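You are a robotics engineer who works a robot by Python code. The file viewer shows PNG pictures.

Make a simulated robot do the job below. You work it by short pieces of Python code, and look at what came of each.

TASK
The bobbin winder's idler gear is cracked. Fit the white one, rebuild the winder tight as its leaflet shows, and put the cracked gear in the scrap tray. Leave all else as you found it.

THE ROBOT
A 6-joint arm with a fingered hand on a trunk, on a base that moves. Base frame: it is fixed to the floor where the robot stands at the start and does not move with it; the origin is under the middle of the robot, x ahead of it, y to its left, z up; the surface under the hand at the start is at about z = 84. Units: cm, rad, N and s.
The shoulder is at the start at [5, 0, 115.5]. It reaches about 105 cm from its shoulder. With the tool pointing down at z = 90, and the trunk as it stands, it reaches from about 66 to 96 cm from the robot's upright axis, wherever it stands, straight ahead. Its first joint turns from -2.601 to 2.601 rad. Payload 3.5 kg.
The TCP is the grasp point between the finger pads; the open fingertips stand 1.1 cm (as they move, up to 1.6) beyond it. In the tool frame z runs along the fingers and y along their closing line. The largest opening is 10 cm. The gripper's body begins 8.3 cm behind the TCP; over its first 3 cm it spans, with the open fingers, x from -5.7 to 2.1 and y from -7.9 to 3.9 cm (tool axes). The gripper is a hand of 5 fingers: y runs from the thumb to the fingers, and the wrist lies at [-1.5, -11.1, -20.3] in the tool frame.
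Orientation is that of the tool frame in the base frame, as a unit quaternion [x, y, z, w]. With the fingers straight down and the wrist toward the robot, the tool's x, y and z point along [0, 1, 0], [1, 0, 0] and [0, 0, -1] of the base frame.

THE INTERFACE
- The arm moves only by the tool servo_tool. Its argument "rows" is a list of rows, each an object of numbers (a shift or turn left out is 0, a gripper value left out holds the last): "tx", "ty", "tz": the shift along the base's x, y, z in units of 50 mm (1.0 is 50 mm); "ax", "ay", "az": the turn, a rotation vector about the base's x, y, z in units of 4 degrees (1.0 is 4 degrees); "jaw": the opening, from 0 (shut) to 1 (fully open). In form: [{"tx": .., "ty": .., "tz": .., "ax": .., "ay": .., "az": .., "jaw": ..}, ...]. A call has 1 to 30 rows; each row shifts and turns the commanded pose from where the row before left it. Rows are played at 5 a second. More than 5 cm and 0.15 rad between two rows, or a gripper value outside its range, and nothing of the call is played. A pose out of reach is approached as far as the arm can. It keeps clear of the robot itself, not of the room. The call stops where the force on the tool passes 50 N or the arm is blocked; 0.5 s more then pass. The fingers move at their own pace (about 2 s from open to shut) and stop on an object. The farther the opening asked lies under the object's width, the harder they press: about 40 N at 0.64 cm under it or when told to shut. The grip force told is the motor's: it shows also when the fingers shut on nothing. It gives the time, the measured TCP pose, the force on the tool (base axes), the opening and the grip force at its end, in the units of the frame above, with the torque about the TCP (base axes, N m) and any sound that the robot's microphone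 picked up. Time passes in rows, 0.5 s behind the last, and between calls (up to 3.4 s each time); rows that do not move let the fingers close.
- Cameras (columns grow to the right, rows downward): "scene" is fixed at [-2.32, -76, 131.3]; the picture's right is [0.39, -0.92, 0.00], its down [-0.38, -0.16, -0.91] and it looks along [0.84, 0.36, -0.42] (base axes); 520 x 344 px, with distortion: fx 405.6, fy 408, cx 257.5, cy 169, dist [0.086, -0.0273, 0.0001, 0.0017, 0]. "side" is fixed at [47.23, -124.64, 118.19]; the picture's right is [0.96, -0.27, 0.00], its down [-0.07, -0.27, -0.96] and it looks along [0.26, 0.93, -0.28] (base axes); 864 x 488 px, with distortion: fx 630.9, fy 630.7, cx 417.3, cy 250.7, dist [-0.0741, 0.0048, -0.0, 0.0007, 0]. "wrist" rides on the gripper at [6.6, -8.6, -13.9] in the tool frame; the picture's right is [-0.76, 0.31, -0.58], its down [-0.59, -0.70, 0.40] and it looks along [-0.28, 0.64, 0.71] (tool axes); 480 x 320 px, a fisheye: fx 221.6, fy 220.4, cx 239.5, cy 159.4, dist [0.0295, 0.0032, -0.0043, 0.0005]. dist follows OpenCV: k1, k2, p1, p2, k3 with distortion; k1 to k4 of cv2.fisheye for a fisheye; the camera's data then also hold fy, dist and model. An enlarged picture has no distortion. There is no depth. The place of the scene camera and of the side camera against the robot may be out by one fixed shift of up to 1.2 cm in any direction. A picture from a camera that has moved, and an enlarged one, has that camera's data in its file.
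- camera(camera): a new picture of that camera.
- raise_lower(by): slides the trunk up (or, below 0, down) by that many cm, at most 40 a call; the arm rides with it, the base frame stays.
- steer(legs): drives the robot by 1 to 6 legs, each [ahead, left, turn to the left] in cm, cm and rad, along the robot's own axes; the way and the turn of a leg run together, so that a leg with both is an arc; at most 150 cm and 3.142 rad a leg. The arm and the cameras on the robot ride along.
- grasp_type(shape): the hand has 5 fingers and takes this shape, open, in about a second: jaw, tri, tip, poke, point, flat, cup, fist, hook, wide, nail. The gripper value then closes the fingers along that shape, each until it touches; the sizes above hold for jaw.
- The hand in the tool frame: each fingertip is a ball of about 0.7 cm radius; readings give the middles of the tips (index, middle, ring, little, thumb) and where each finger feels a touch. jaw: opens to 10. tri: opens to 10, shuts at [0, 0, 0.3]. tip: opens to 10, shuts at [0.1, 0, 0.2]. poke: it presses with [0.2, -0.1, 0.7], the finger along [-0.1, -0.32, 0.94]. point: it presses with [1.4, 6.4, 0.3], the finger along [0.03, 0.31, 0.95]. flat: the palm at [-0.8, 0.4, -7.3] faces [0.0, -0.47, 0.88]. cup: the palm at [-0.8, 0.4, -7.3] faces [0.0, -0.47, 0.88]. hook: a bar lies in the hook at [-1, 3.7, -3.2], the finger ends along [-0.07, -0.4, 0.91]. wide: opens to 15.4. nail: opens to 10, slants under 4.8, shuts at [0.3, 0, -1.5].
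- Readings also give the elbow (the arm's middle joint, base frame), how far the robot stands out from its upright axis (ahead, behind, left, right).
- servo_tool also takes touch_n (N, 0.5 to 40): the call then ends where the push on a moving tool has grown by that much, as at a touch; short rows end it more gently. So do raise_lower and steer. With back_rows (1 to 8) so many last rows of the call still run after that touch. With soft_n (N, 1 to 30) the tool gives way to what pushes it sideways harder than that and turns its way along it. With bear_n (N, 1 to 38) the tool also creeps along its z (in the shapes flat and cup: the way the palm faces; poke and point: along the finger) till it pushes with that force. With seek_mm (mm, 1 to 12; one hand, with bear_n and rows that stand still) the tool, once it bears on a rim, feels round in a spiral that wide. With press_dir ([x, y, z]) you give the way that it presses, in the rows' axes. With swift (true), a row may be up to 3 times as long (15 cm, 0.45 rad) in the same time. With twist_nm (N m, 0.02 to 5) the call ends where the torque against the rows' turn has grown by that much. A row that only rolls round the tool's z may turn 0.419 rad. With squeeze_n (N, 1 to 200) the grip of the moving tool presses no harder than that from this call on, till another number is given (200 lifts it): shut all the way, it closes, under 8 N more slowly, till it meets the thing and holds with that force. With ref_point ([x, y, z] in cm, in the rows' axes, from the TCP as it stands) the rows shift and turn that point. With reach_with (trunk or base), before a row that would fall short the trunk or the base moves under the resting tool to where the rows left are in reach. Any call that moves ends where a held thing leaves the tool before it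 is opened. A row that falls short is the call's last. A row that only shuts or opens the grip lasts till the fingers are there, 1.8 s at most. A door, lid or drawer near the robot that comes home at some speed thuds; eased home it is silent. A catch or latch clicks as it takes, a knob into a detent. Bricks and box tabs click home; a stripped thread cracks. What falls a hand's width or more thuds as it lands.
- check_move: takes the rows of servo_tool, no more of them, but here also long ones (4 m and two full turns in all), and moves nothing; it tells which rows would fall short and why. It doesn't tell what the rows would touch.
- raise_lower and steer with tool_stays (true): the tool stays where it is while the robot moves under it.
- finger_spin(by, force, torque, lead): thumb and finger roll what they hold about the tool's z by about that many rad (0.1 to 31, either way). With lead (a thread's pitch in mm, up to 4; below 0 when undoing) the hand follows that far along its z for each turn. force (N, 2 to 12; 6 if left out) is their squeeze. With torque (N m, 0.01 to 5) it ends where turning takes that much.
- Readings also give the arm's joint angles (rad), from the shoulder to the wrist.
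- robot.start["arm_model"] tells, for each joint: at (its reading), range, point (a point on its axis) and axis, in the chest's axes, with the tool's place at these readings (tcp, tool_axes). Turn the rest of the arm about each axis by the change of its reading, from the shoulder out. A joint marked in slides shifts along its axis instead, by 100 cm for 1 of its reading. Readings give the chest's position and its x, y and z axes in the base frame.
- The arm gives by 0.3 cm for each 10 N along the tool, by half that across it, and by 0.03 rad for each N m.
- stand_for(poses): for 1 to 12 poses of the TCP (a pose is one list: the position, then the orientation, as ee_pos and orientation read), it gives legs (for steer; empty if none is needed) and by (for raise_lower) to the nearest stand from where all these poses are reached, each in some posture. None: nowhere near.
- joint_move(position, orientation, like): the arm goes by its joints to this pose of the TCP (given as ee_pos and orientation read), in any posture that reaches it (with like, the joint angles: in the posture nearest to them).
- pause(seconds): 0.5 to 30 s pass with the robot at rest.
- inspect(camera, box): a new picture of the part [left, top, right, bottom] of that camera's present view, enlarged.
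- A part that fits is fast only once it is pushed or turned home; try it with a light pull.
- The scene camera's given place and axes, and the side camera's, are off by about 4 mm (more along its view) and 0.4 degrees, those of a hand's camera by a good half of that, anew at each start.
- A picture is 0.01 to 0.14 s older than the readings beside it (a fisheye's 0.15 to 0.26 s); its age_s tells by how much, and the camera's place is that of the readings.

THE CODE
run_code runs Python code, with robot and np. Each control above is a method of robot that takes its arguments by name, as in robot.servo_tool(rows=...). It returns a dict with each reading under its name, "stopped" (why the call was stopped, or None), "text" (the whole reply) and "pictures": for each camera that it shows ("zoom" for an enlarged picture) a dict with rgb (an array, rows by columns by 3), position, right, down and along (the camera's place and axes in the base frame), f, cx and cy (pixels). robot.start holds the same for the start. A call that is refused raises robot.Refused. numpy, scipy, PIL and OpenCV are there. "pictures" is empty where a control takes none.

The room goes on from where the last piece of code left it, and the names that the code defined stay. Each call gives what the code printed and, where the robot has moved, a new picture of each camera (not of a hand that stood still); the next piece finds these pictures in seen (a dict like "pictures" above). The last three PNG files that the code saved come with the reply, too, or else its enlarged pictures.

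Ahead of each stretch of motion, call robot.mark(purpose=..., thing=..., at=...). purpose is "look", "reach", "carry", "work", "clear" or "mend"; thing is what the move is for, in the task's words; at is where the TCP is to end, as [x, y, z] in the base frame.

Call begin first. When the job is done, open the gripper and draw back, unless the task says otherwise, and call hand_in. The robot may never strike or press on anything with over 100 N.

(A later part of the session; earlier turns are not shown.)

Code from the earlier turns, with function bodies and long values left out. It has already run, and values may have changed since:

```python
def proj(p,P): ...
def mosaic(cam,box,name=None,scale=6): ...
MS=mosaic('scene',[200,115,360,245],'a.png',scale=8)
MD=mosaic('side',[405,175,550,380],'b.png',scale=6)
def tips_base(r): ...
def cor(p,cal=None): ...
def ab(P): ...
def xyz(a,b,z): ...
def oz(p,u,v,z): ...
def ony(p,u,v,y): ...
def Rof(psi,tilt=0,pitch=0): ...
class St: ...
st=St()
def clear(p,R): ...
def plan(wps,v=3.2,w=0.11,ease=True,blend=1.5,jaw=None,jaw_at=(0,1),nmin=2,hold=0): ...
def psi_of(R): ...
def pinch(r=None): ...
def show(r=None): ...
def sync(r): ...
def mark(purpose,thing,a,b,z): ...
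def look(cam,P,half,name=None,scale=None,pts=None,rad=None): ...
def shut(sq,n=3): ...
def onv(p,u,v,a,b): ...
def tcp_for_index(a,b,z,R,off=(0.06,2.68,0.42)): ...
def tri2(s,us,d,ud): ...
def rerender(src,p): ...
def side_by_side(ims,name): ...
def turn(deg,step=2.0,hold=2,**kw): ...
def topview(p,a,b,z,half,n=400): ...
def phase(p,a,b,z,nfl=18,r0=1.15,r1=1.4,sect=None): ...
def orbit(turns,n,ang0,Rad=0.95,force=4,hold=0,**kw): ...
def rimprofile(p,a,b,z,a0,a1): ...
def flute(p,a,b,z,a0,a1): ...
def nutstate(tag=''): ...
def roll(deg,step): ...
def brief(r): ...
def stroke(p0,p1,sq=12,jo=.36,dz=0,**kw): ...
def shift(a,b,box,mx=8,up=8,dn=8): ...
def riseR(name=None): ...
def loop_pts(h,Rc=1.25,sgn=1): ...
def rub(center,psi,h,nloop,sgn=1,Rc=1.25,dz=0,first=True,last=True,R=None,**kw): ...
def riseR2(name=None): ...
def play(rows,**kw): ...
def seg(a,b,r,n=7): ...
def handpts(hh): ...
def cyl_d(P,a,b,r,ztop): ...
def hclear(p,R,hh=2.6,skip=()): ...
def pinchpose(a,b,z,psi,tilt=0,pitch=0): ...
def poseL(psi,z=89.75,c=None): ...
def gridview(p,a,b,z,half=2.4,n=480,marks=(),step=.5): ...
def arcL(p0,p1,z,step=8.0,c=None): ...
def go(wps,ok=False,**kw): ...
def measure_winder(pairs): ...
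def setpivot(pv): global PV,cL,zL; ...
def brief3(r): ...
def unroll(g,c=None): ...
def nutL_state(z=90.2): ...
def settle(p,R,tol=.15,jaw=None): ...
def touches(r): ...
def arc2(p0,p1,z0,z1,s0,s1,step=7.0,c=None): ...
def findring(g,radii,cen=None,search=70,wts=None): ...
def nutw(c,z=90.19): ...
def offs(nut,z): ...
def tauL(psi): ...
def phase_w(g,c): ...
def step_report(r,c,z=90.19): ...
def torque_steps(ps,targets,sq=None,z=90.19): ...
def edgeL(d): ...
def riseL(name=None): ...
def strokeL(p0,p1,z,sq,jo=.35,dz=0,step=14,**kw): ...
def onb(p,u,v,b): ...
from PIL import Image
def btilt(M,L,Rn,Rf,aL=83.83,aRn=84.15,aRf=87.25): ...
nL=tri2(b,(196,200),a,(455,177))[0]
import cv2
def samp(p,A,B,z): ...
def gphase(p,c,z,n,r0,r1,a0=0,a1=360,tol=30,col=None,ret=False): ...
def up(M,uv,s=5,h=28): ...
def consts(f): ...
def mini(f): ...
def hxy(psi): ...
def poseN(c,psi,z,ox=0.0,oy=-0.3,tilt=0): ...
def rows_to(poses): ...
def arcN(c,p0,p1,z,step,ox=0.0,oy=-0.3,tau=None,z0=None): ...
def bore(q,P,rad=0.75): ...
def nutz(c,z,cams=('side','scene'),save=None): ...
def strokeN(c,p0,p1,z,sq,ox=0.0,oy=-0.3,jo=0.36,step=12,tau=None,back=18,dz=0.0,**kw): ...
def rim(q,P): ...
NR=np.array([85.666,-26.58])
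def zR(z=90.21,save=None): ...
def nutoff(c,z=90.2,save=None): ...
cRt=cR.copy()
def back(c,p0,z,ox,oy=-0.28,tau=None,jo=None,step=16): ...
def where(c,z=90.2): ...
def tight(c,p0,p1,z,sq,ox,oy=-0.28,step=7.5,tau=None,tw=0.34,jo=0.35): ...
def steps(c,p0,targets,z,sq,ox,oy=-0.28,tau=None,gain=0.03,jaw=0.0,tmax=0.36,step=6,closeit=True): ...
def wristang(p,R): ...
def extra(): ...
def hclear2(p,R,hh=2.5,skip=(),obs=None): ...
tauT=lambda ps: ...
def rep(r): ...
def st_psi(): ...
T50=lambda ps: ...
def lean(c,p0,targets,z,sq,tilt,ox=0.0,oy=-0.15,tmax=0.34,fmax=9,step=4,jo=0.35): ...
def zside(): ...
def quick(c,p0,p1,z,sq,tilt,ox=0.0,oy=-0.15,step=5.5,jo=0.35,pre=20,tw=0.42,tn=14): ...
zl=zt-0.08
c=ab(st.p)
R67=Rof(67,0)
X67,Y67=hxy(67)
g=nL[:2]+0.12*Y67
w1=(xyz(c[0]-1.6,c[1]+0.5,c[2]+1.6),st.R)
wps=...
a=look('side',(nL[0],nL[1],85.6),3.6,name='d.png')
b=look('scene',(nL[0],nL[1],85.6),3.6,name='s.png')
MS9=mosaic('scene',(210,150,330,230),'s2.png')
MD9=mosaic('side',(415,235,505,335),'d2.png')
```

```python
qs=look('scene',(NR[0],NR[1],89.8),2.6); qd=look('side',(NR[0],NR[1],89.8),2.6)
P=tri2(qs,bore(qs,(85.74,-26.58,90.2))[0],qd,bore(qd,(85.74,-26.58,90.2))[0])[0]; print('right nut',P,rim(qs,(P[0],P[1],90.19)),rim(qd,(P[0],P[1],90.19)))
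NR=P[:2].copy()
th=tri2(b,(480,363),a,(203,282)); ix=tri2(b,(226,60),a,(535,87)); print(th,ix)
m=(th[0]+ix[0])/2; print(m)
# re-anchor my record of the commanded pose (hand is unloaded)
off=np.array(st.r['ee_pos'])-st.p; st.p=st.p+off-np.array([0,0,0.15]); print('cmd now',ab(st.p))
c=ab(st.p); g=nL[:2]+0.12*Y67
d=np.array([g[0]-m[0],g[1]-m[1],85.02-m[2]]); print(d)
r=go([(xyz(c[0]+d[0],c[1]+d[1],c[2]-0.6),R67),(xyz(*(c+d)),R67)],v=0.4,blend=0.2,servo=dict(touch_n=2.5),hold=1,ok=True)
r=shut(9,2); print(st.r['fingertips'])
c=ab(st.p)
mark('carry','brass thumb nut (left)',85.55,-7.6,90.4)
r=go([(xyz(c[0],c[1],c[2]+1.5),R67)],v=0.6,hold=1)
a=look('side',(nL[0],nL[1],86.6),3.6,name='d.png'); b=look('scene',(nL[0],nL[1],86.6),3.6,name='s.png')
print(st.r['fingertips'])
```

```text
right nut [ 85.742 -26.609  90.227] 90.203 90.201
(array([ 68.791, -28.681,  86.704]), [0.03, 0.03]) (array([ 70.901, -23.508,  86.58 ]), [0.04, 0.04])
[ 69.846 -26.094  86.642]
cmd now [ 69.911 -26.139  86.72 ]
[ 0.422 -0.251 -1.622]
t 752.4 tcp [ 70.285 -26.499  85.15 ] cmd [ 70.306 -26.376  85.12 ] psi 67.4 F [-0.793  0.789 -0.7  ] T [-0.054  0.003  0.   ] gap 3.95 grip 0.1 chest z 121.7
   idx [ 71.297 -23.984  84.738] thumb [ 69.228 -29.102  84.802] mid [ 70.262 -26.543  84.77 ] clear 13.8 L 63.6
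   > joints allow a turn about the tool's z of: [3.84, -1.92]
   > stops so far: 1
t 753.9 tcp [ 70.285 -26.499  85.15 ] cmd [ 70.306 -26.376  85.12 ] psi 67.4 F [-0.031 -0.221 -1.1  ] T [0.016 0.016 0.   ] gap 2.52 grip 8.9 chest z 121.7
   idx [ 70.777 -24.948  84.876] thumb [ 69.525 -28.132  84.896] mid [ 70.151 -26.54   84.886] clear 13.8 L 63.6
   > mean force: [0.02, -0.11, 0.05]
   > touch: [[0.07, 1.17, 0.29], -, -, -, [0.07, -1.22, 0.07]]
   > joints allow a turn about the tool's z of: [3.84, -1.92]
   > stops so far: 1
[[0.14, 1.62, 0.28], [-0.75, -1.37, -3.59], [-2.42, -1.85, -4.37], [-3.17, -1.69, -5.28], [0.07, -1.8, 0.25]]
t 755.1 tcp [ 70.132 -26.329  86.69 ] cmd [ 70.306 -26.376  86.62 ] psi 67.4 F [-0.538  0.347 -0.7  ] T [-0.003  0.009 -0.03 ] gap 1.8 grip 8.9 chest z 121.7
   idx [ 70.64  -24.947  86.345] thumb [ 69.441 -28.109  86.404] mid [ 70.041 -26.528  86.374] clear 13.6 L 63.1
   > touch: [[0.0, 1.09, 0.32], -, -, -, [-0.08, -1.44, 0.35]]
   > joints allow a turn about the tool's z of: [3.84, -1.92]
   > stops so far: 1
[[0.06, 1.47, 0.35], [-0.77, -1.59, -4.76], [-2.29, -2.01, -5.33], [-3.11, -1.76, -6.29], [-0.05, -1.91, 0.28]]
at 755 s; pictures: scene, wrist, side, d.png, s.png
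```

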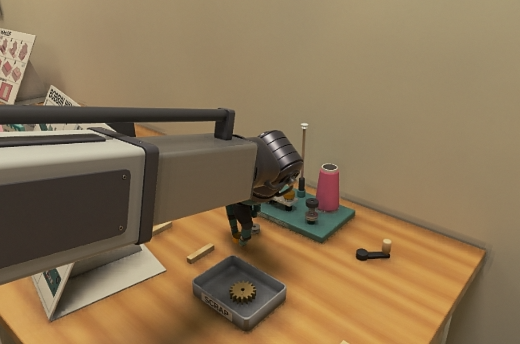

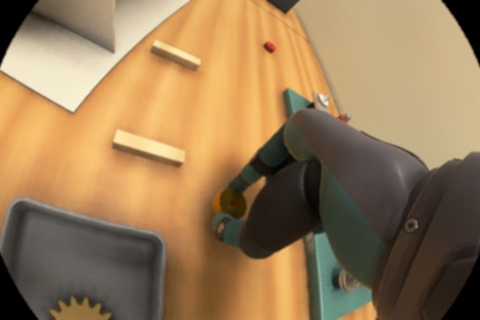

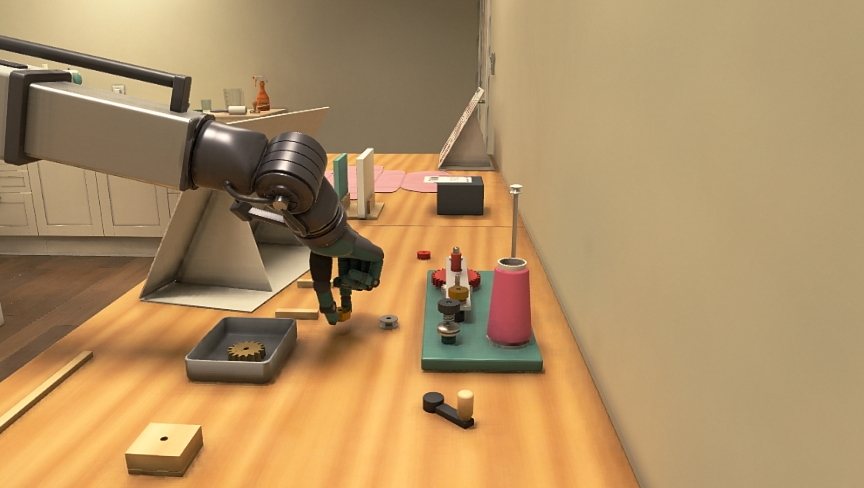

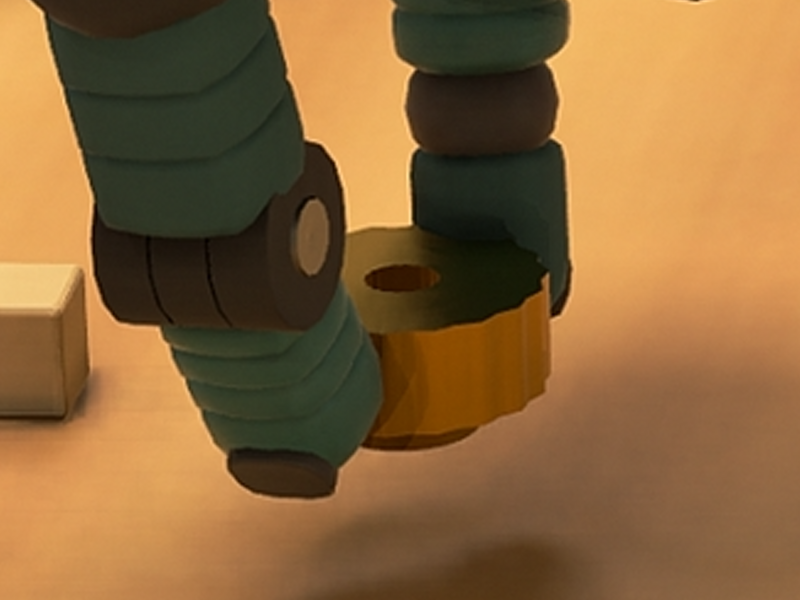

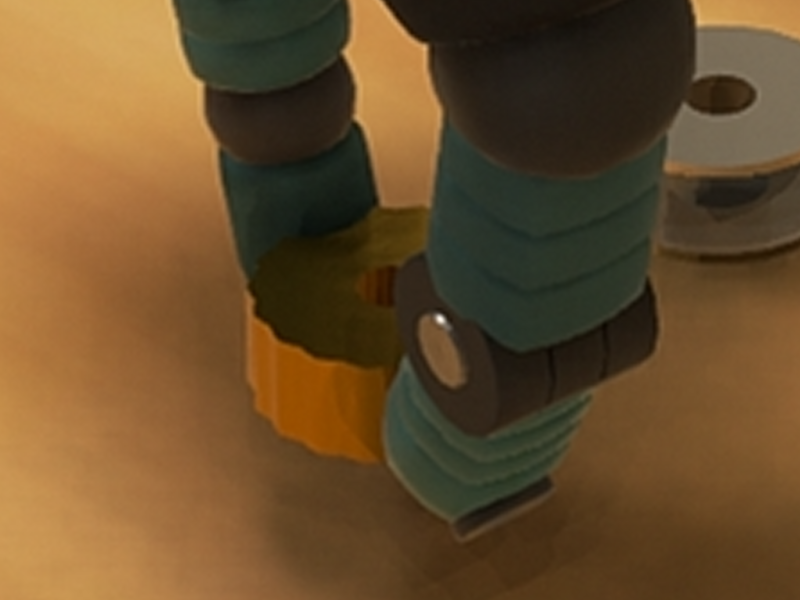

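```python
def rect(p,c,z,half=1.7,n=240):
    return np.asarray(topview(p,c[0],c[1],z,half,n)).astype(np.float32)
def edges(im):
    g=cv2.GaussianBlur(im,(0,0),2.0); gx=cv2.Sobel(g,cv2.CV_32F,1,0); gy=cv2.Sobel(g,cv2.CV_32F,0,1)
    return np.sqrt((gx**2+gy**2).sum(-1))
def fitcircle(p,c,z,R0,half=1.8,n=360,arcs=None):
    im=rect(p,c,z,half,n); k=n/(2*half); pts=[]
    g=cv2.GaussianBlur(im,(0,0),1.5)
    for th in np.radians(np.arange(0,360,2.0)):
        rr=np.arange(R0-0.22,R0+0.22,0.01)
        s=cv2.remap(g,(n/2-0.5-k*rr*np.sin(th)).astype(np.float32)[None],(n/2-0.5-k*rr*np.cos(th)).astype(np.float32)[None],cv2.INTER_LINEAR)[0]
        d=np.linalg.norm(np.diff(s,axis=0),axis=1); j=np.argmax(d)
        w=d[max(0,j-4):j+5]; rj=(rr[:-1]+0.005)[max(0,j-4):j+5]
        if d[j]>1.2: pts.append((th,(w*rj).sum()/w.sum()))
    pts=np.array(pts); th,r_=pts.T
    A=np.c_[np.ones_like(th),np.cos(th),np.sin(th)]; w=np.ones_like(th)
    for it in range(8):
        x=np.linalg.lstsq(A*w[:,None],r_*w,rcond=None)[0]; e=r_-A@x; w=1/(1+(e/0.05)**2)
    return np.array([c[0]+x[1],c[1]+x[2],z]),x[0],len(pts)
def circ3(ps,pd,c,z,R0):
    for it in range(2):
        a1,r1,n1=fitcircle(ps,c,z,R0); a2,r2,n2=fitcircle(pd,c,z,R0)
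        P,e=tri2(ps,proj(cor(ps),xyz(*a1))[:2],pd,proj(cor(pd),xyz(*a2))[:2]); c=P[:2]; z=P[2]
    return np.round(P,3),e,round(r1,2),round(r2,2),n1,n2
print('orig nut',circ3(MS,MD,(85.70,-26.17),90.19,1.27)); print('now  nut',circ3(MS9,MD9,(85.74,-26.6),90.19,1.27))
print('orig tens',circ3(MS,MD,(84.4,-32.95),91.0,1.37)); print('now  tens',circ3(MS9,MD9,(84.55,-33.42),91.0,1.37))
```

```text
orig nut (array([ 85.708, -26.151,  90.185]), [0.0, 0.0], np.float64(1.3), np.float64(1.3), 178, 180)
now  nut (array([ 85.733, -26.614,  90.202]), [0.0, 0.0], np.float64(1.3), np.float64(1.3), 155, 180)
orig tens (array([ 84.409, -32.948,  90.984]), [0.0, 0.0], np.float64(1.3), np.float64(1.3), 180, 180)
now  tens (array([ 84.549, -33.418,  90.984]), [0.0, 0.0], np.float64(1.29), np.float64(1.3), 180, 180)
at 755 s; pictures: none, as the robot has not moved
```

```python
NR=np.array([85.733,-26.614]); NL=np.array([85.43,-7.9]); STUB=np.array([85.53,-13.15]); SPN=np.array([85.67,-21.96]); PIN=np.array([85.63,-18.69])
OBST={'stub':[(*STUB,0.78,91.05),(*STUB,0.46,92.0)],'spindle':[(*SPN,0.32,90.55)],'mast':[(92.8,-25.0,0.7,103.6)],'cone':[(91.9,-32.7,2.3,95.9)],'tens':[(84.55,-33.42,1.32,91.0)],'nutR':[(*NR,1.3,90.2)],'studL':[(*NL,0.3,90.05)]}
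c=ab(st.p); g=NL+0.25*Y67
wps=[(xyz(c[0]+0.8,c[1]+0.8,89.3),R67),(xyz(77,-18.5,93.3),R67),(xyz(83.3,-10.2,93.8),R67),(xyz(g[0],g[1],93.0),R67),(xyz(g[0],g[1],91.45),R67)]
go(wps,v=2.4,blend=1.0,dry=True)
rows,poses=plan(wps,v=2.4,blend=1.0)
for p,R in poses: print(np.round(ab(p),1),np.round(clear(p,R),1),hclear(p,R,hh=1.8,skip=('studL',)))
for ps in (60,67,75,85,94):
    p,R=poseN(NL,ps,90.1,0,-0.25,tauL(ps)); print(ps,tauL(ps),np.round(clear(p,R),2),hclear2(p,R,skip=('studL',))[0][:2])
```

```text
DRY rows 16 min clear 2.8 L 63.0..80.3
every row is in reach
[ 70.3 -26.4  86.6] [13.6 63. ] (8.75, 'nutR')
[ 70.4 -26.3  86.9] [13.5 63. ] (8.69, 'nutR')
[ 70.7 -26.   87.8] [13.3 63.1] (8.56, 'nutR')
[ 71.2 -25.5  89.1] [12.9 63.4] (8.45, 'nutR')
[ 72.3 -24.1  90.1] [12.  64.4] (7.99, 'nutR')
[ 73.7 -22.5  91. ] [10.9 65.8] (7.79, 'spindle')
[ 75.  -20.9  92. ] [ 9.8 67.2] (7.28, 'spindle')
[ 76.4 -19.2  92.9] [ 8.9 68.7] (7.39, 'spindle')
[ 77.8 -17.5  93.4] [ 7.9 70.2] (6.19, 'stub')
[ 79.1 -15.7  93.5] [ 6.9 71.9] (4.61, 'stub')
[ 80.5 -13.8  93.6] [ 6.  73.7] (3.36, 'stub')
[ 81.9 -12.   93.7] [ 5.2 75.4] (3.05, 'stub')
[ 83.3 -10.2  93.7] [ 4.4 77.2] (2.22, 'stub')
[84.7 -8.6 93.3] [ 3.7 79. ] (2.13, 'stub')
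[85.4 -7.8 92.6] [ 3.2 80. ] (2.38, 'stub')
[85.5 -7.7 91.8] [ 2.9 80.2] (2.03, 'stub')
[85.5 -7.7 91.4] [ 2.8 80.3] (1.91, 'stub')
60 5.25 [ 3.05 80.65] (1.23, 'stub')
67 0.30000000000000004 [ 2.73 80.5 ] (1.11, 'stub')
75 -4.5 [ 2.6  80.39] (0.97, 'stub')
85 -11.0 [ 2.59 79.92] (0.79, 'stub')
94 -17.3 [ 2.83 79.32] (0.64, 'stub')
at 755 s; pictures: scene, wrist, side
```

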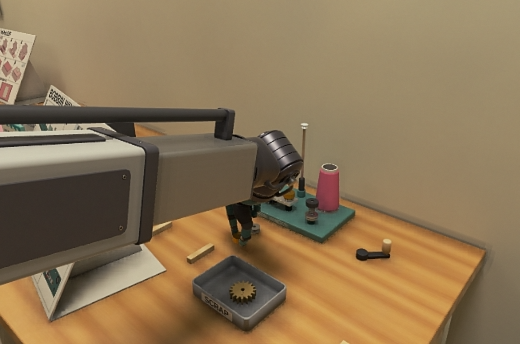

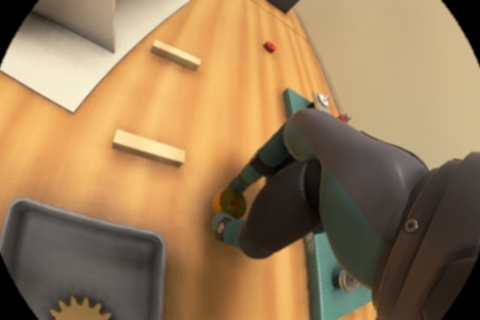

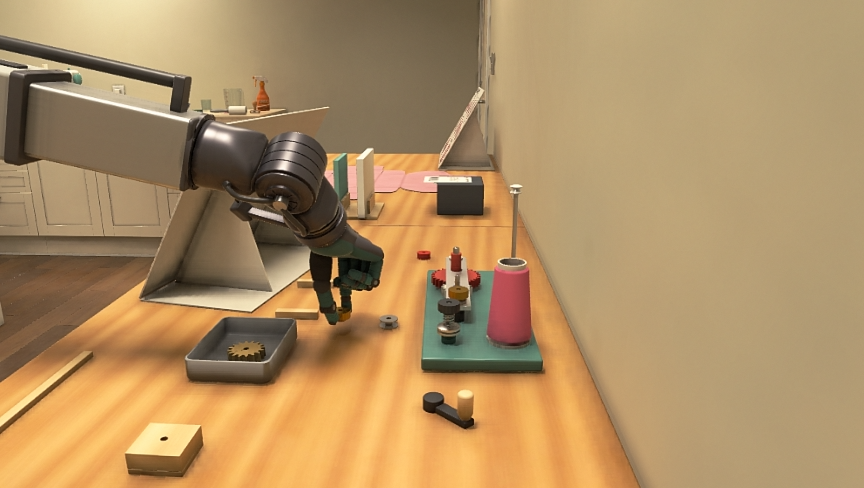

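```python
r=go(wps,v=2.4,blend=1.0,hold=2)
a=look('side',(NL[0],NL[1],90.6),2.8,name='d.png'); b=look('scene',(NL[0],NL[1],90.6),2.8,name='s.png'); qw=look('wrist',(NL[0],NL[1],90.3),4,name='w.png')
print(st.r['fingertips'])
```

```text
t 758.8 tcp [85.325 -7.75  91.56 ] cmd [85.534 -7.649 91.47 ] psi 67.4 F [-0.127  0.063  0.4  ] T [ 0.006 -0.019 -0.02 ] gap 1.8 grip 8.8 chest z 121.7
   idx [85.833 -6.368 91.215] thumb [84.634 -9.531 91.274] mid [85.233 -7.949 91.244] clear 3.0 L 80.2
   > mean force: [0.2, 0.34, -0.25]
   > touch: [[0.07, 1.07, 0.27], -, -, -, [0.02, -1.46, 0.28]]
   > joints allow a turn about the tool's z of: [1.92, 0.0]
   > stops so far: 1
[[0.06, 1.47, 0.35], [-0.8, -1.43, -4.83], [-2.31, -1.94, -5.42], [-3.11, -1.76, -6.29], [-0.05, -1.91, 0.28]]
at 759 s; pictures: scene, wrist, side, d.png, s.png, w.png
```

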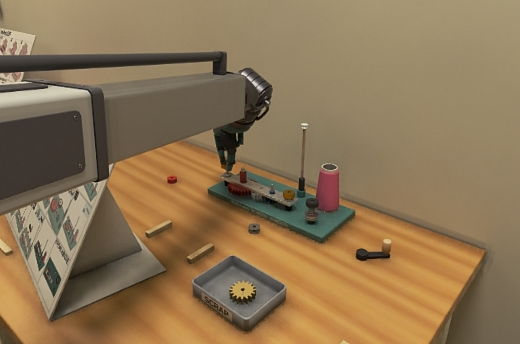

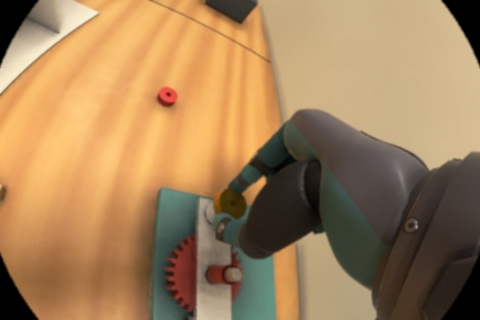

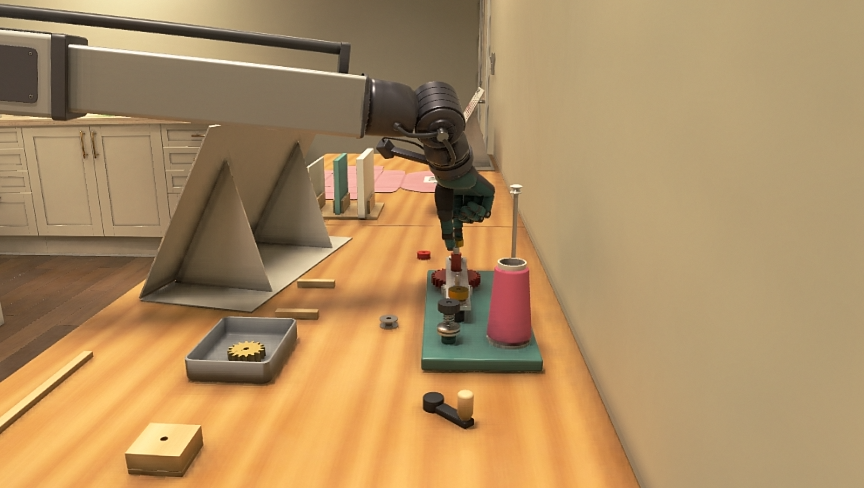

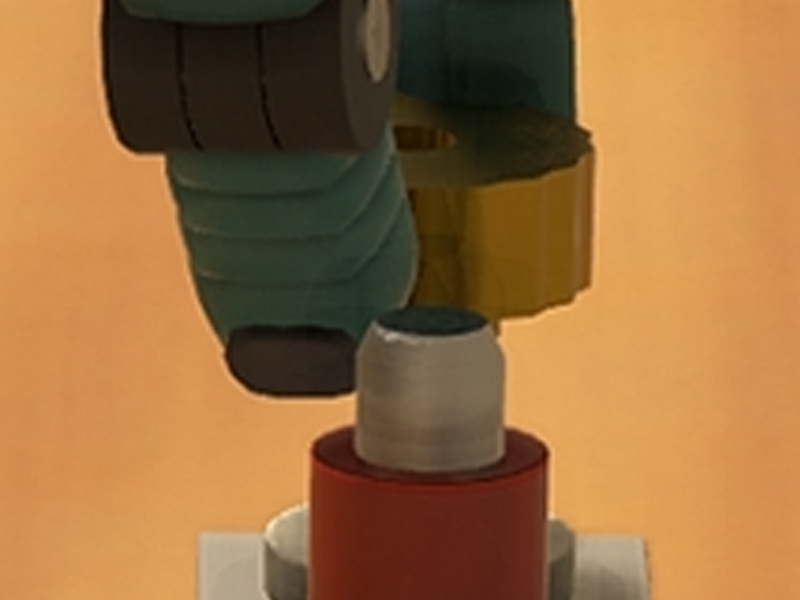

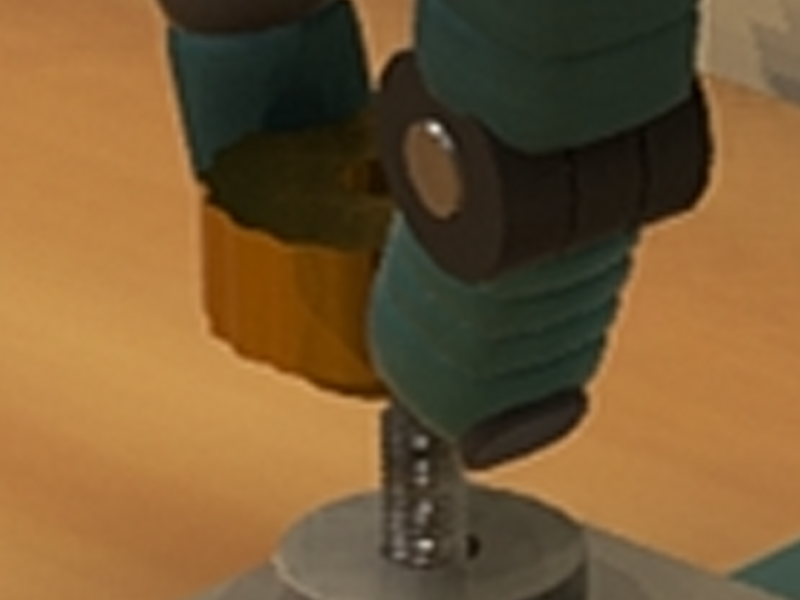

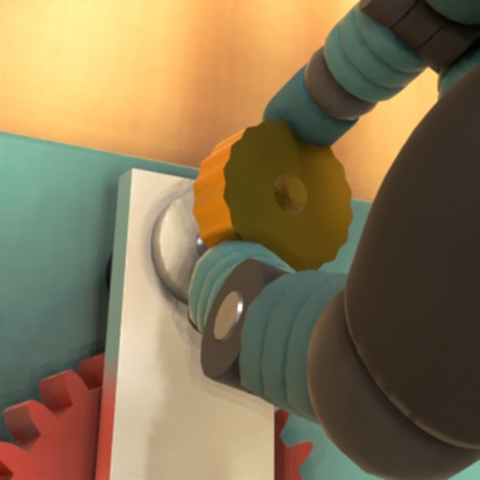

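```python
c=ab(st.p)
r=go([(xyz(c[0]+0.05,c[1]-0.21,c[2]-0.12),R67)],v=0.1,hold=2)
a=look('side',(NL[0],NL[1],90.6),2.8); b=look('scene',(NL[0],NL[1],90.6),2.8)
side_by_side([np.asarray(q['rgb'])[:,100:700] for q in (a,b)],'t.png')
```

```text
t 760.1 tcp [85.549 -7.664 91.35 ] cmd [85.597 -7.838 91.37 ] psi 67.4 F [-0.664  0.093  0.   ] T [-0.013  0.006  0.01 ] gap 1.85 grip 9.0 chest z 121.7
   idx [86.057 -6.282 91.005] thumb [84.874 -9.462 91.164] mid [85.465 -7.872 91.084] clear 2.9 L 80.4
   > mean force: [0.13, -0.1, -0.34]
   > touch: [[0.03, 1.09, 0.36], -, -, -, [0.06, -1.28, 0.24]]
   > joints allow a turn about the tool's z of: [1.92, 0.0]
   > stops so far: 1
at 760 s; pictures: scene, wrist, side, t.png
```

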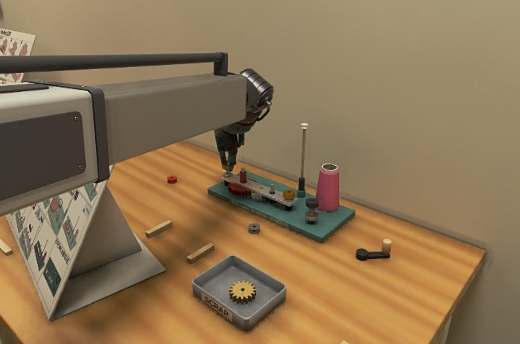

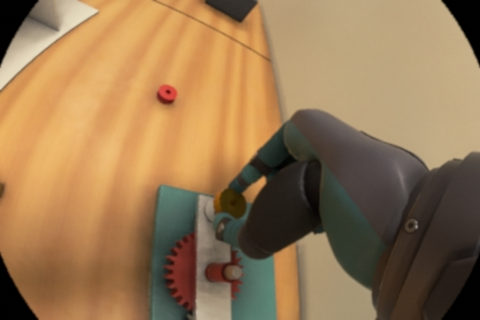

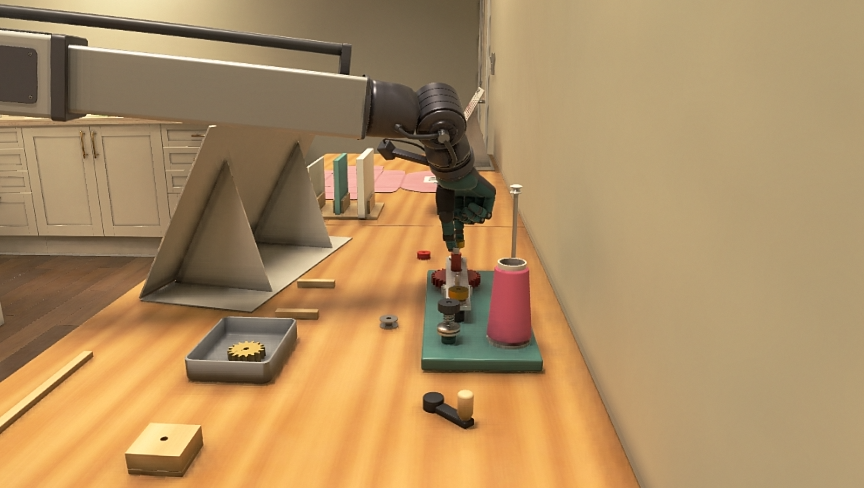

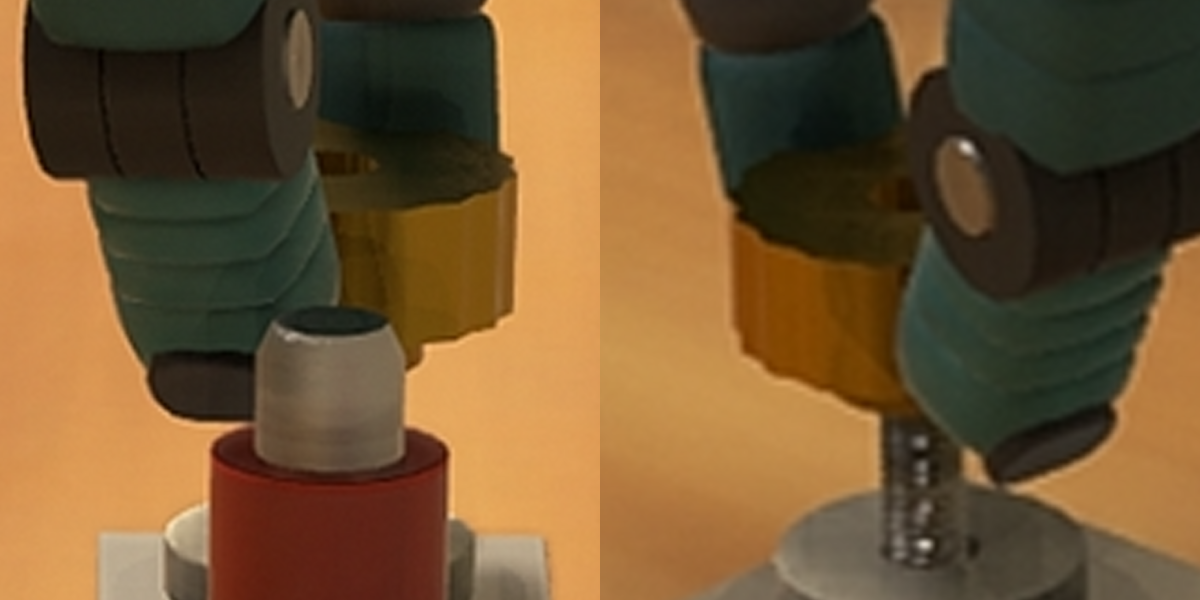

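```python
c=ab(st.p)
r=go([(xyz(c[0]-0.05,c[1]-0.07,c[2]-0.12),R67),(xyz(c[0]-0.05,c[1]-0.07,c[2]-1.2),R67)],v=0.17,blend=0.05,ease=False,servo=dict(touch_n=3),ok=True)
r=robot.pause(seconds=0.5); st.r=r; rep(r)
a=look('side',(NL[0],NL[1],90.2),2.8); b=look('scene',(NL[0],NL[1],90.2),2.8)
side_by_side([np.asarray(q['rgb'])[:,100:700] for q in (a,b)],'t.png')
```

```text
t 762.3 tcp [85.525 -7.873 90.45 ] cmd [85.566 -7.901 90.447] psi 67.4 F [ 1.139 -0.25  -0.1  ] T [-0.006 -0.013  0.01 ] gap 1.91 grip 9.3 chest z 121.77
   idx [86.033 -6.491 90.105] thumb [84.845 -9.55  90.255] mid [85.439 -8.021 90.18 ] clear 2.9 L 80.5
   > touch: [[0.08, 1.05, 0.33], -, -, -, [-0.04, -1.31, 0.14]]
   > joints allow a turn about the tool's z of: [1.92, 0.0]
   > stops so far: 1
   > stopped in row 8: the force on the tool changed by as much as was asked; the commanded pose now lies on the row's line, as far along as the tool got
t 763 psi 67 Tz 0.00 F(X,Y,z) 0.1 0.4 -0.7 grip 9 idx [0.06, 1.47, 0.35] th [-0.02, -1.81, 0.19] z 90.60
at 763 s; pictures: scene, wrist, side, t.png
```

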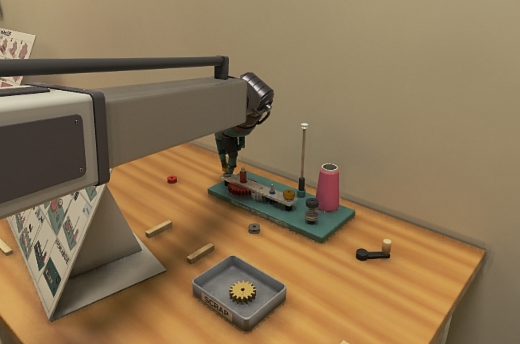

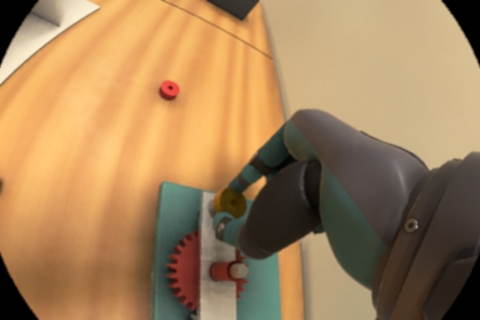

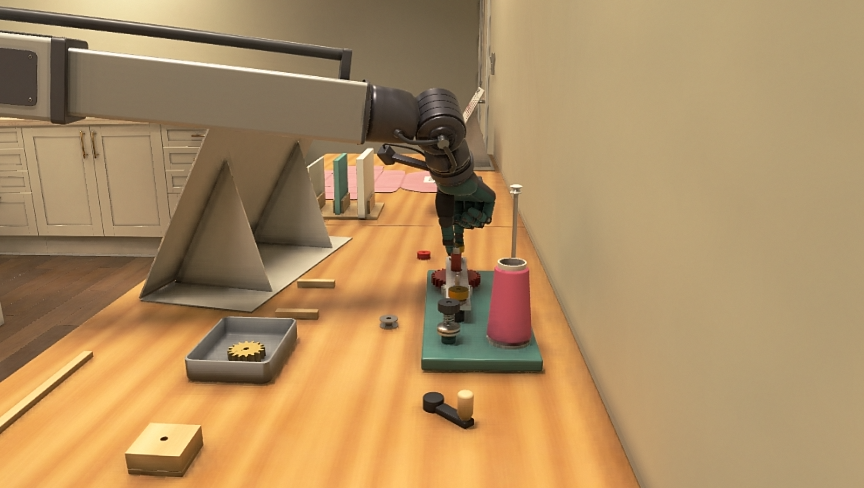

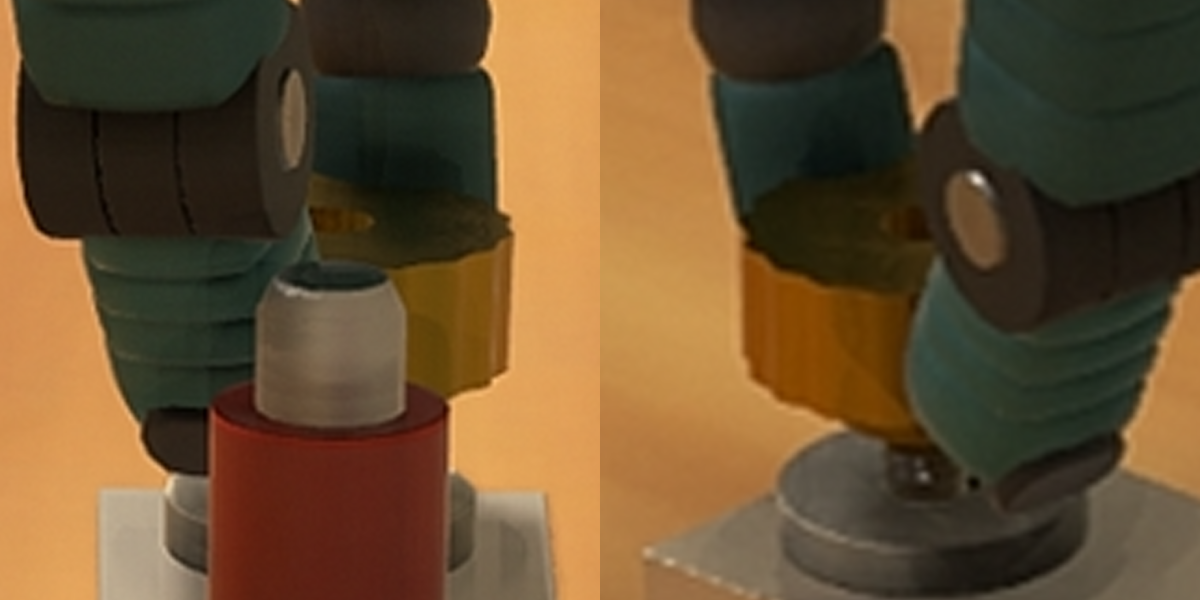

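```python
c=ab(st.p); cLt=c[:2]-0.22*Y67; print(cLt, ab(poseN(cLt,67,90.1,0,-0.22,0)[0]))
tauA=lambda ps: float(np.interp(ps,[20,25,48,55,65,75,85,95,105],[18.5,16,12,7,0.5,-5,-12,-19,-27]))
for ps in (22,30,40,50,60,67,80,95,100,105):
    p,R=poseN(cLt,ps,89.8,0,-0.22,tauA(ps)); print(ps,np.round(clear(p,R),2),hclear2(*poseN(NL,ps,89.8,0,-0.22,tauA(ps)),hh=2.4,skip=('studL',))[0][:2])
mark('work','brass thumb nut (left)',85.6,-7.8,90.2)
r=play(rows_to([poseN(cLt,67,89.92,0,-0.22,0)])+arcN(cLt,67,50,89.85,5,0,-0.22,lambda ps:float(np.interp(ps,[50,62,67],[8,1,0])),z0=89.92)[0:0],quiet=True)
r=play(arcN(cLt,67,50,89.85,5,0,-0.22,lambda ps:float(np.interp(ps,[50,62,67],[9,1.5,0])),z0=89.92),quiet=True); rep(r)
r=play([dict(jaw=0.34)],quiet=True)
r=back(cLt,100,89.8,0,-0.22,tauA,step=11)
a=look('side',(NL[0],NL[1],90.0),2.8); b=look('scene',(NL[0],NL[1],90.0),2.8)
side_by_side([np.asarray(q['rgb'])[:,100:700] for q in (a,b)],'t.png'); print(nutz(NL,90.59,cams=('scene',)))
```

```text
[85.48  -8.104] [85.566 -7.901 90.42 ]
22 [ 2.32 76.37] (0.77, 'stub')
30 [ 2.69 77.42] (1.01, 'stub')
40 [ 3.25 78.88] (1.36, 'stub')
50 [ 3.45 80.15] (1.44, 'stub')
60 [ 2.92 80.3 ] (1.21, 'stub')
67 [ 2.71 80.29] (1.06, 'stub')
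80 [ 2.6  79.97] (0.84, 'stub')
95 [ 2.95 78.98] (0.57, 'stub')
100 [ 3.24 78.55] (0.49, 'stub')
105 [ 3.64 78.21] (0.42, 'stub')
t 764 psi 50 Tz 0.02 F(X,Y,z) 0.3 1.6 0.9 grip 8 idx [0.1, 1.62, 0.32] th [0.1, -1.8, 0.18] z 90.32 
[(90.596, 0.99)]
at 767 s; pictures: scene, wrist, side, t.png
```

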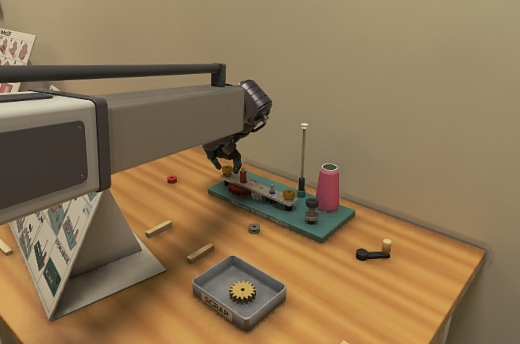

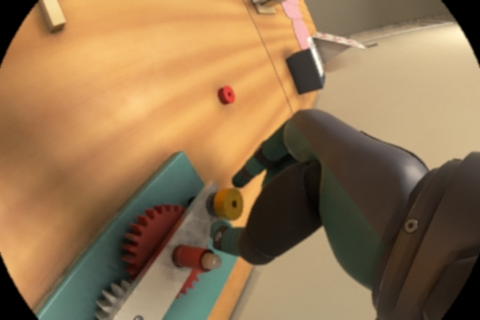

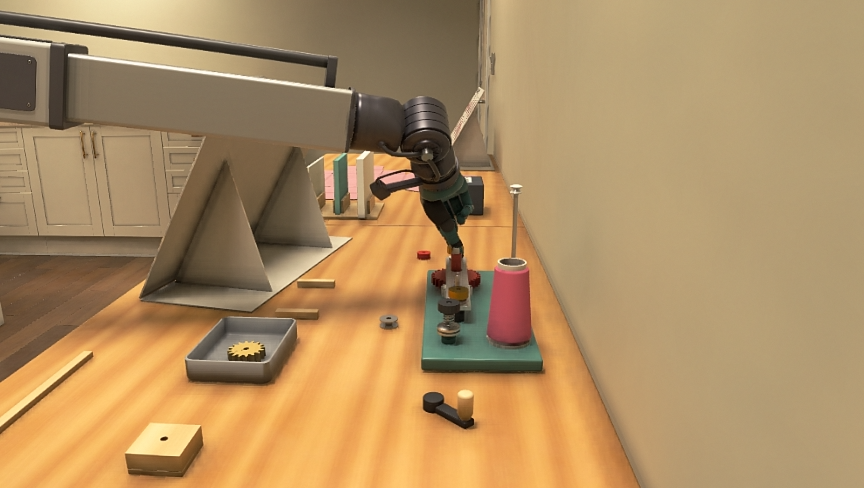

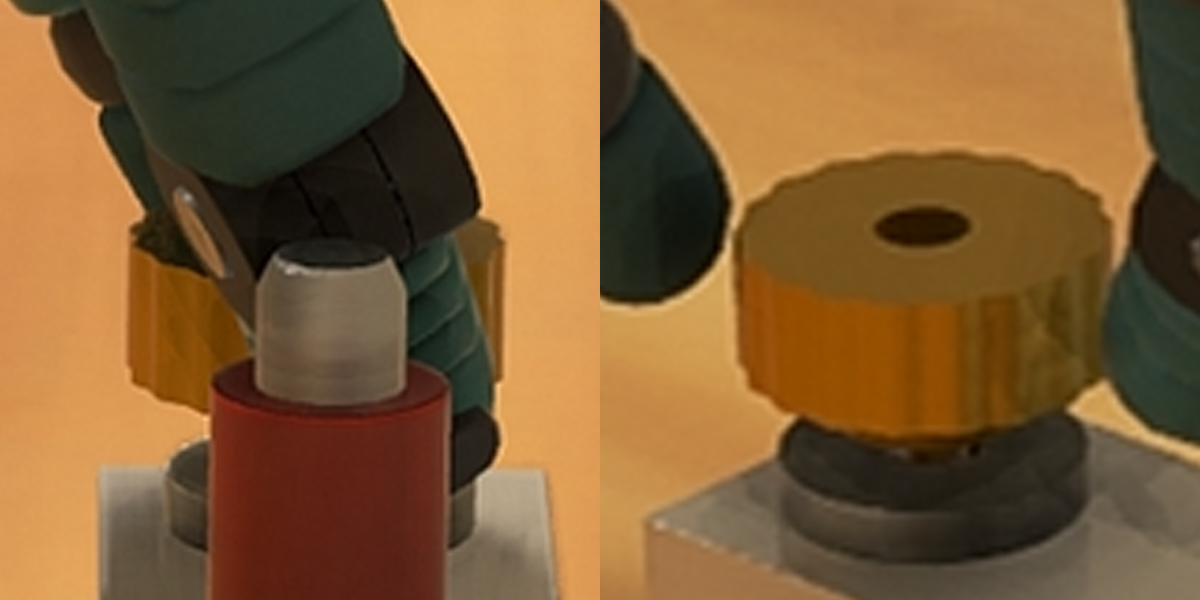

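```python
aL=onb(a,416.5,300,-7.9)[0]; print('a',aL)
def zLn(z=90.4,save=None,aa=None):
    q=look('scene',(NL[0],NL[1],89.9),2.6)
    if save: Image.fromarray(np.asarray(q['rgb']).astype(np.uint8)).save(save)
    c_=np.array([aL if aa is None else aa,NL[1]])
    for it in range(2):
        P,r_,n_=fitcircle(q,c_,z,1.28); u,v=proj(cor(q),xyz(*P))[:2]
        P0=oz(q,u,v,z); P1=oz(q,u,v,z+1); t=(c_[0]-P0[0])/(P1[0]-P0[0]); Pq=P0+t*(P1-P0); c_=Pq[:2]; z=Pq[2]
    Pv=onv(q,u,v,NL[0],NL[1])
    return round(float(Pv[2]),3),np.round(Pq,3),round(float(r_),2),n_
print(zLn(90.59)); NL=zLn(90.59)[1][:2].copy(); print(NL)
def strokeA(z,sq=10,p0=100,p1=22,jc=0.2,jo=0.33,ox=0.0,oy=-0.22,step=13,dz=-0.03):
    r=play([dict(jaw=jc),dict(tx=0.0)]+arcN(cLt,p0,p1,z+dz,step,ox,oy,tauA,z0=z),squeeze_n=sq,quiet=True,swift=True); f=rep(r)
    if r['stopped']: raise RuntimeError(r['stopped'])
    r2=play([dict(jaw=jo),dict(tx=0.0)]+arcN(cLt,p1,p0,z+dz,14,ox,oy,tauA),quiet=True,swift=True)
    if r2['stopped']: raise RuntimeError(r2['stopped'])
    return r,f
zA=89.78
for i in range(2):
    strokeA(zA); zA-=0.022; print(zLn(90.56,save='s.png'))
```

```text
a 85.44550552515511
(90.593, array([85.446, -7.843, 90.57 ]), 1.31, 179)
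[85.446 -7.842]
t 771 psi 22 Tz 0.02 F(X,Y,z) 1.6 -2.8 0.0 grip 5 idx [0.11, 1.55, 0.27] th [-0.01, -1.97, 0.35] z 90.36 
(90.564, array([85.446, -7.814, 90.555]), 1.3, 180)
t 777 psi 22 Tz 0.00 F(X,Y,z) -0.3 -3.8 2.4 grip 9 idx [0.14, 1.62, 0.31] th [0.05, -1.83, 0.29] z 90.29 
(90.547, array([85.446, -7.811, 90.537]), 1.3, 180)
at 780 s; pictures: scene, wrist, side, s.png
```

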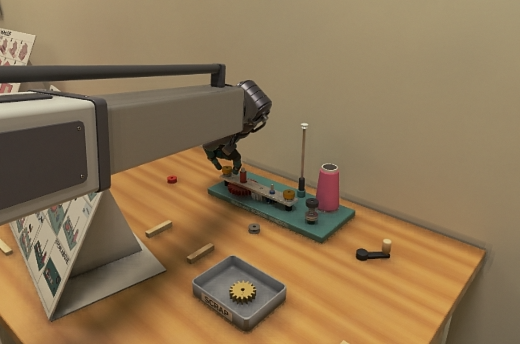

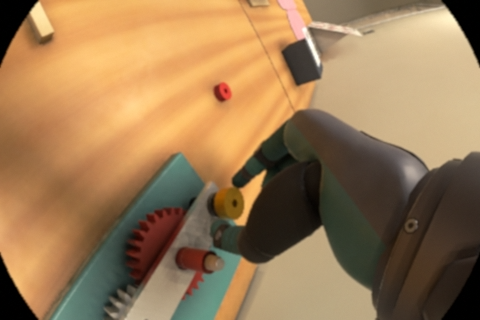

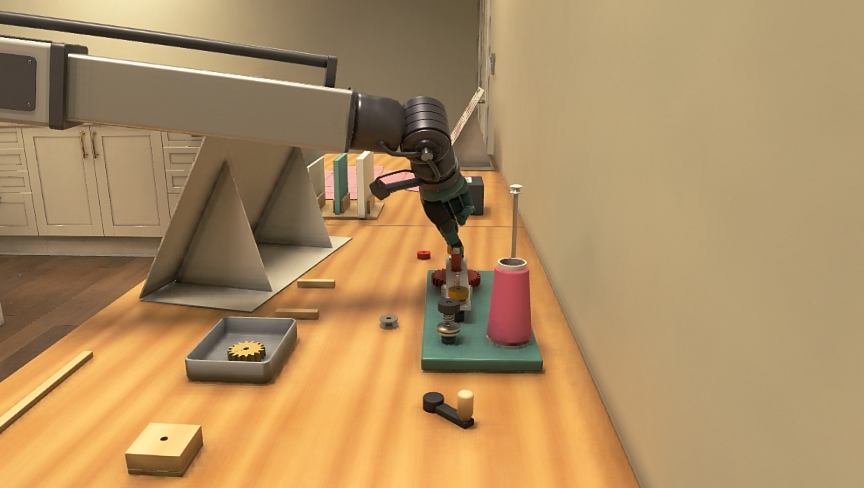

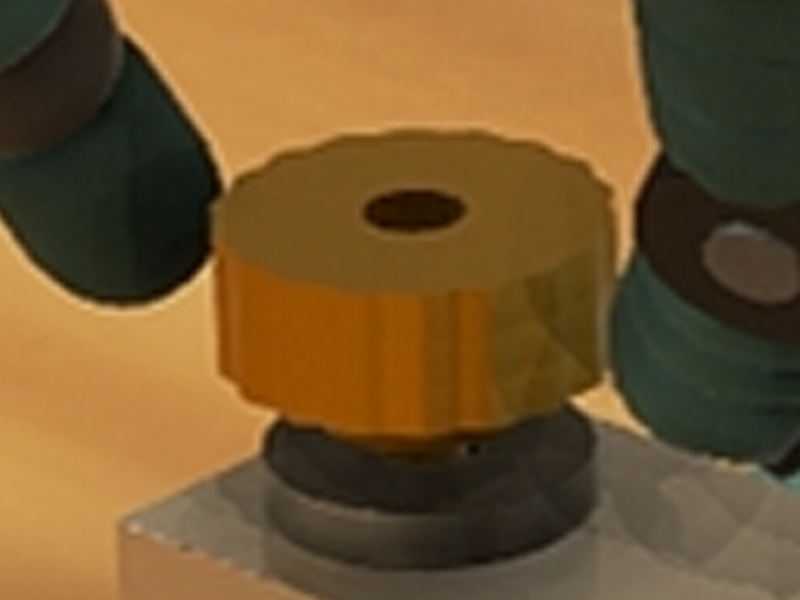

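```python
a=look('side',(NL[0],NL[1],90.0),2.8); g=np.asarray(a['rgb']).astype(float)
def sideA(q,z,bb):
    v=int(round(proj(cor(q),xyz(NL[0],bb,z))[1])); u0=proj(cor(q),xyz(NL[0],bb,z))[0]; k=q['f']/np.linalg.norm(xyz(NL[0],bb,z)-np.array(q['position']))
    row=np.asarray(q['rgb']).astype(float)[v-4:v+5].mean(0); d=np.linalg.norm(np.diff(cv2.GaussianBlur(row[None],(0,0),1.5)[0],axis=0),axis=1)
    es=[]
    for s in (-1,1):
        lo=int(u0+s*1.3*k-0.15*k); j=lo+np.argmax(d[lo:lo+int(0.3*k)])+0.5; es.append(onb(q,j,v,bb)[0])
    return np.round(es,3)
print(sideA(a,90.1,-7.82))
res=[]
for ps in range(10,60,5):
    for tl in range(10,34,2):
        R=Rof(ps,tl); X,Y=hxy(ps); w=[9,0,9]
        for x,y in loop_pts(2.55,1.35,-1):
            g=NL+x*X+y*Y; p,_=pinchpose(g[0],g[1],89.75,ps,tl); cc,L=clear(p,R)
            w=[min(w[0],cc),max(w[1],L),min(w[2],hclear(p,R,hh=2.55,skip=('studL',))[0])]
        if w[0]>1.6 and w[1]<80.6: res.append((round(w[2],2),ps,tl,round(w[0],2),round(w[1],1)))
print(sorted(res,reverse=True)[:10])
```

```text
[84.125 86.749]
[(0.01, 35, 16, np.float64(1.69), np.float64(80.1)), (-0.06, 30, 18, np.float64(1.65), np.float64(79.3)), (-0.07, 35, 18, np.float64(2.1), np.float64(80.3)), (-0.15, 30, 20, np.float64(2.07), np.float64(79.5)), (-0.16, 25, 22, np.float64(2.01), np.float64(78.7)), (-0.23, 30, 22, np.float64(2.48), np.float64(79.8)), (-0.25, 20, 24, np.float64(1.9), np.float64(77.8)), (-0.26, 25, 24, np.float64(2.42), np.float64(78.9)), (-0.3, 30, 24, np.float64(2.88), np.float64(80.0)), (-0.36, 25, 26, np.float64(2.82), np.float64(79.0))]
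at 780 s; pictures: 1119_zoom.png
```

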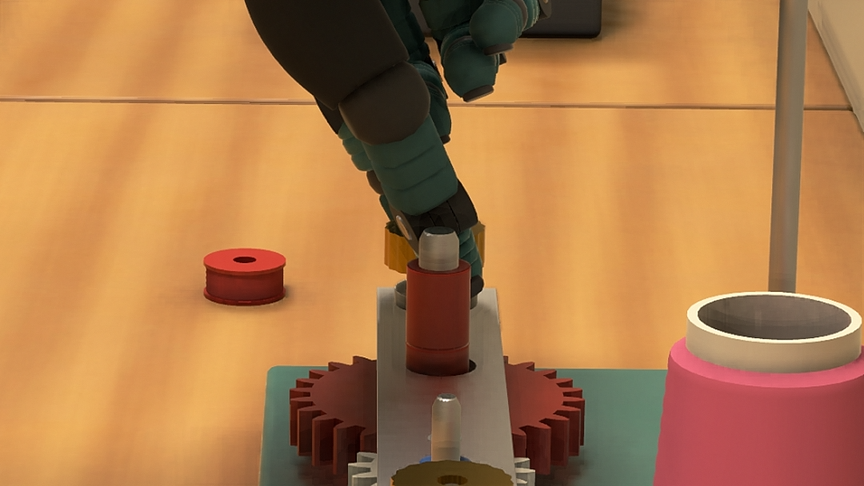

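```python
aL=85.437; z0,P0_,_,_=zLn(90.54); NL=P0_[:2].copy(); print(NL,P0_)
zc=P0_[2]
for i in range(8):
    r,f=strokeA(zA,oy=-0.15); 
    zz,P,rr,n_=zLn(zc-0.02); print('   ',zz,P); zc=zz; zA=89.78-(90.57-zc)
    if np.hypot(f[0],f[1])>7 or abs(P[1]-NL[1])>0.06 or r['wrist_torque'][2]>0.08: print('halt'); break
zLn(zc,save='s.png')
```

```text
[85.437 -7.82 ] [85.437 -7.82  90.543]
t 784 psi 22 Tz 0.04 F(X,Y,z) -0.8 -1.6 0.4 grip 10 idx [0.12, 1.67, 0.28] th [-0.01, -1.87, 0.3] z 90.25 
    90.515 [85.437 -7.807 90.511]
t 789 psi 22 Tz 0.06 F(X,Y,z) 2.5 -0.2 -0.4 grip 9 idx [0.04, 1.6, 0.27] th [-0.07, -1.82, 0.28] z 90.26 
    90.494 [85.437 -7.807 90.49 ]
t 795 psi 22 Tz 0.02 F(X,Y,z) 0.7 -3.3 -0.2 grip 10 idx [0.2, 1.63, 0.35] th [-0.01, -1.77, 0.11] z 90.27 
    90.471 [85.437 -7.809 90.468]
t 801 psi 22 Tz 0.04 F(X,Y,z) 3.7 -2.0 -0.3 grip 10 idx [0.13, 1.66, 0.27] th [-0.02, -1.83, 0.26] z 90.20 
    90.455 [85.437 -7.809 90.452]
t 808 psi 22 Tz 0.00 F(X,Y,z) -0.9 0.2 0.3 grip 5 idx [0.11, 1.67, 0.46] th [-0.05, -1.86, 0.37] z 90.38 
    90.431 [85.437 -7.818 90.43 ]
t 814 psi 22 Tz -0.01 F(X,Y,z) 4.8 -0.0 0.5 grip 10 idx [0.05, 1.71, 0.44] th [0.01, -1.66, 0.18] z 90.24 
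    90.416 [85.437 -7.814 90.415]
t 820 psi 22 Tz 0.00 F(X,Y,z) 2.9 1.9 1.2 grip 1 idx [0.11, 1.78, 0.4] th [0.09, -1.96, 0.25] z 90.08 
    90.388 [85.437 -7.807 90.384]
t 826 psi 22 Tz 0.01 F(X,Y,z) 1.3 0.4 0.1 grip 10 idx [0.13, 1.45, 0.36] th [-0.02, -1.88, 0.22] z 90.17 
    90.374 [85.437 -7.815 90.373]
at 828 s; pictures: scene, wrist, side, s.png
```

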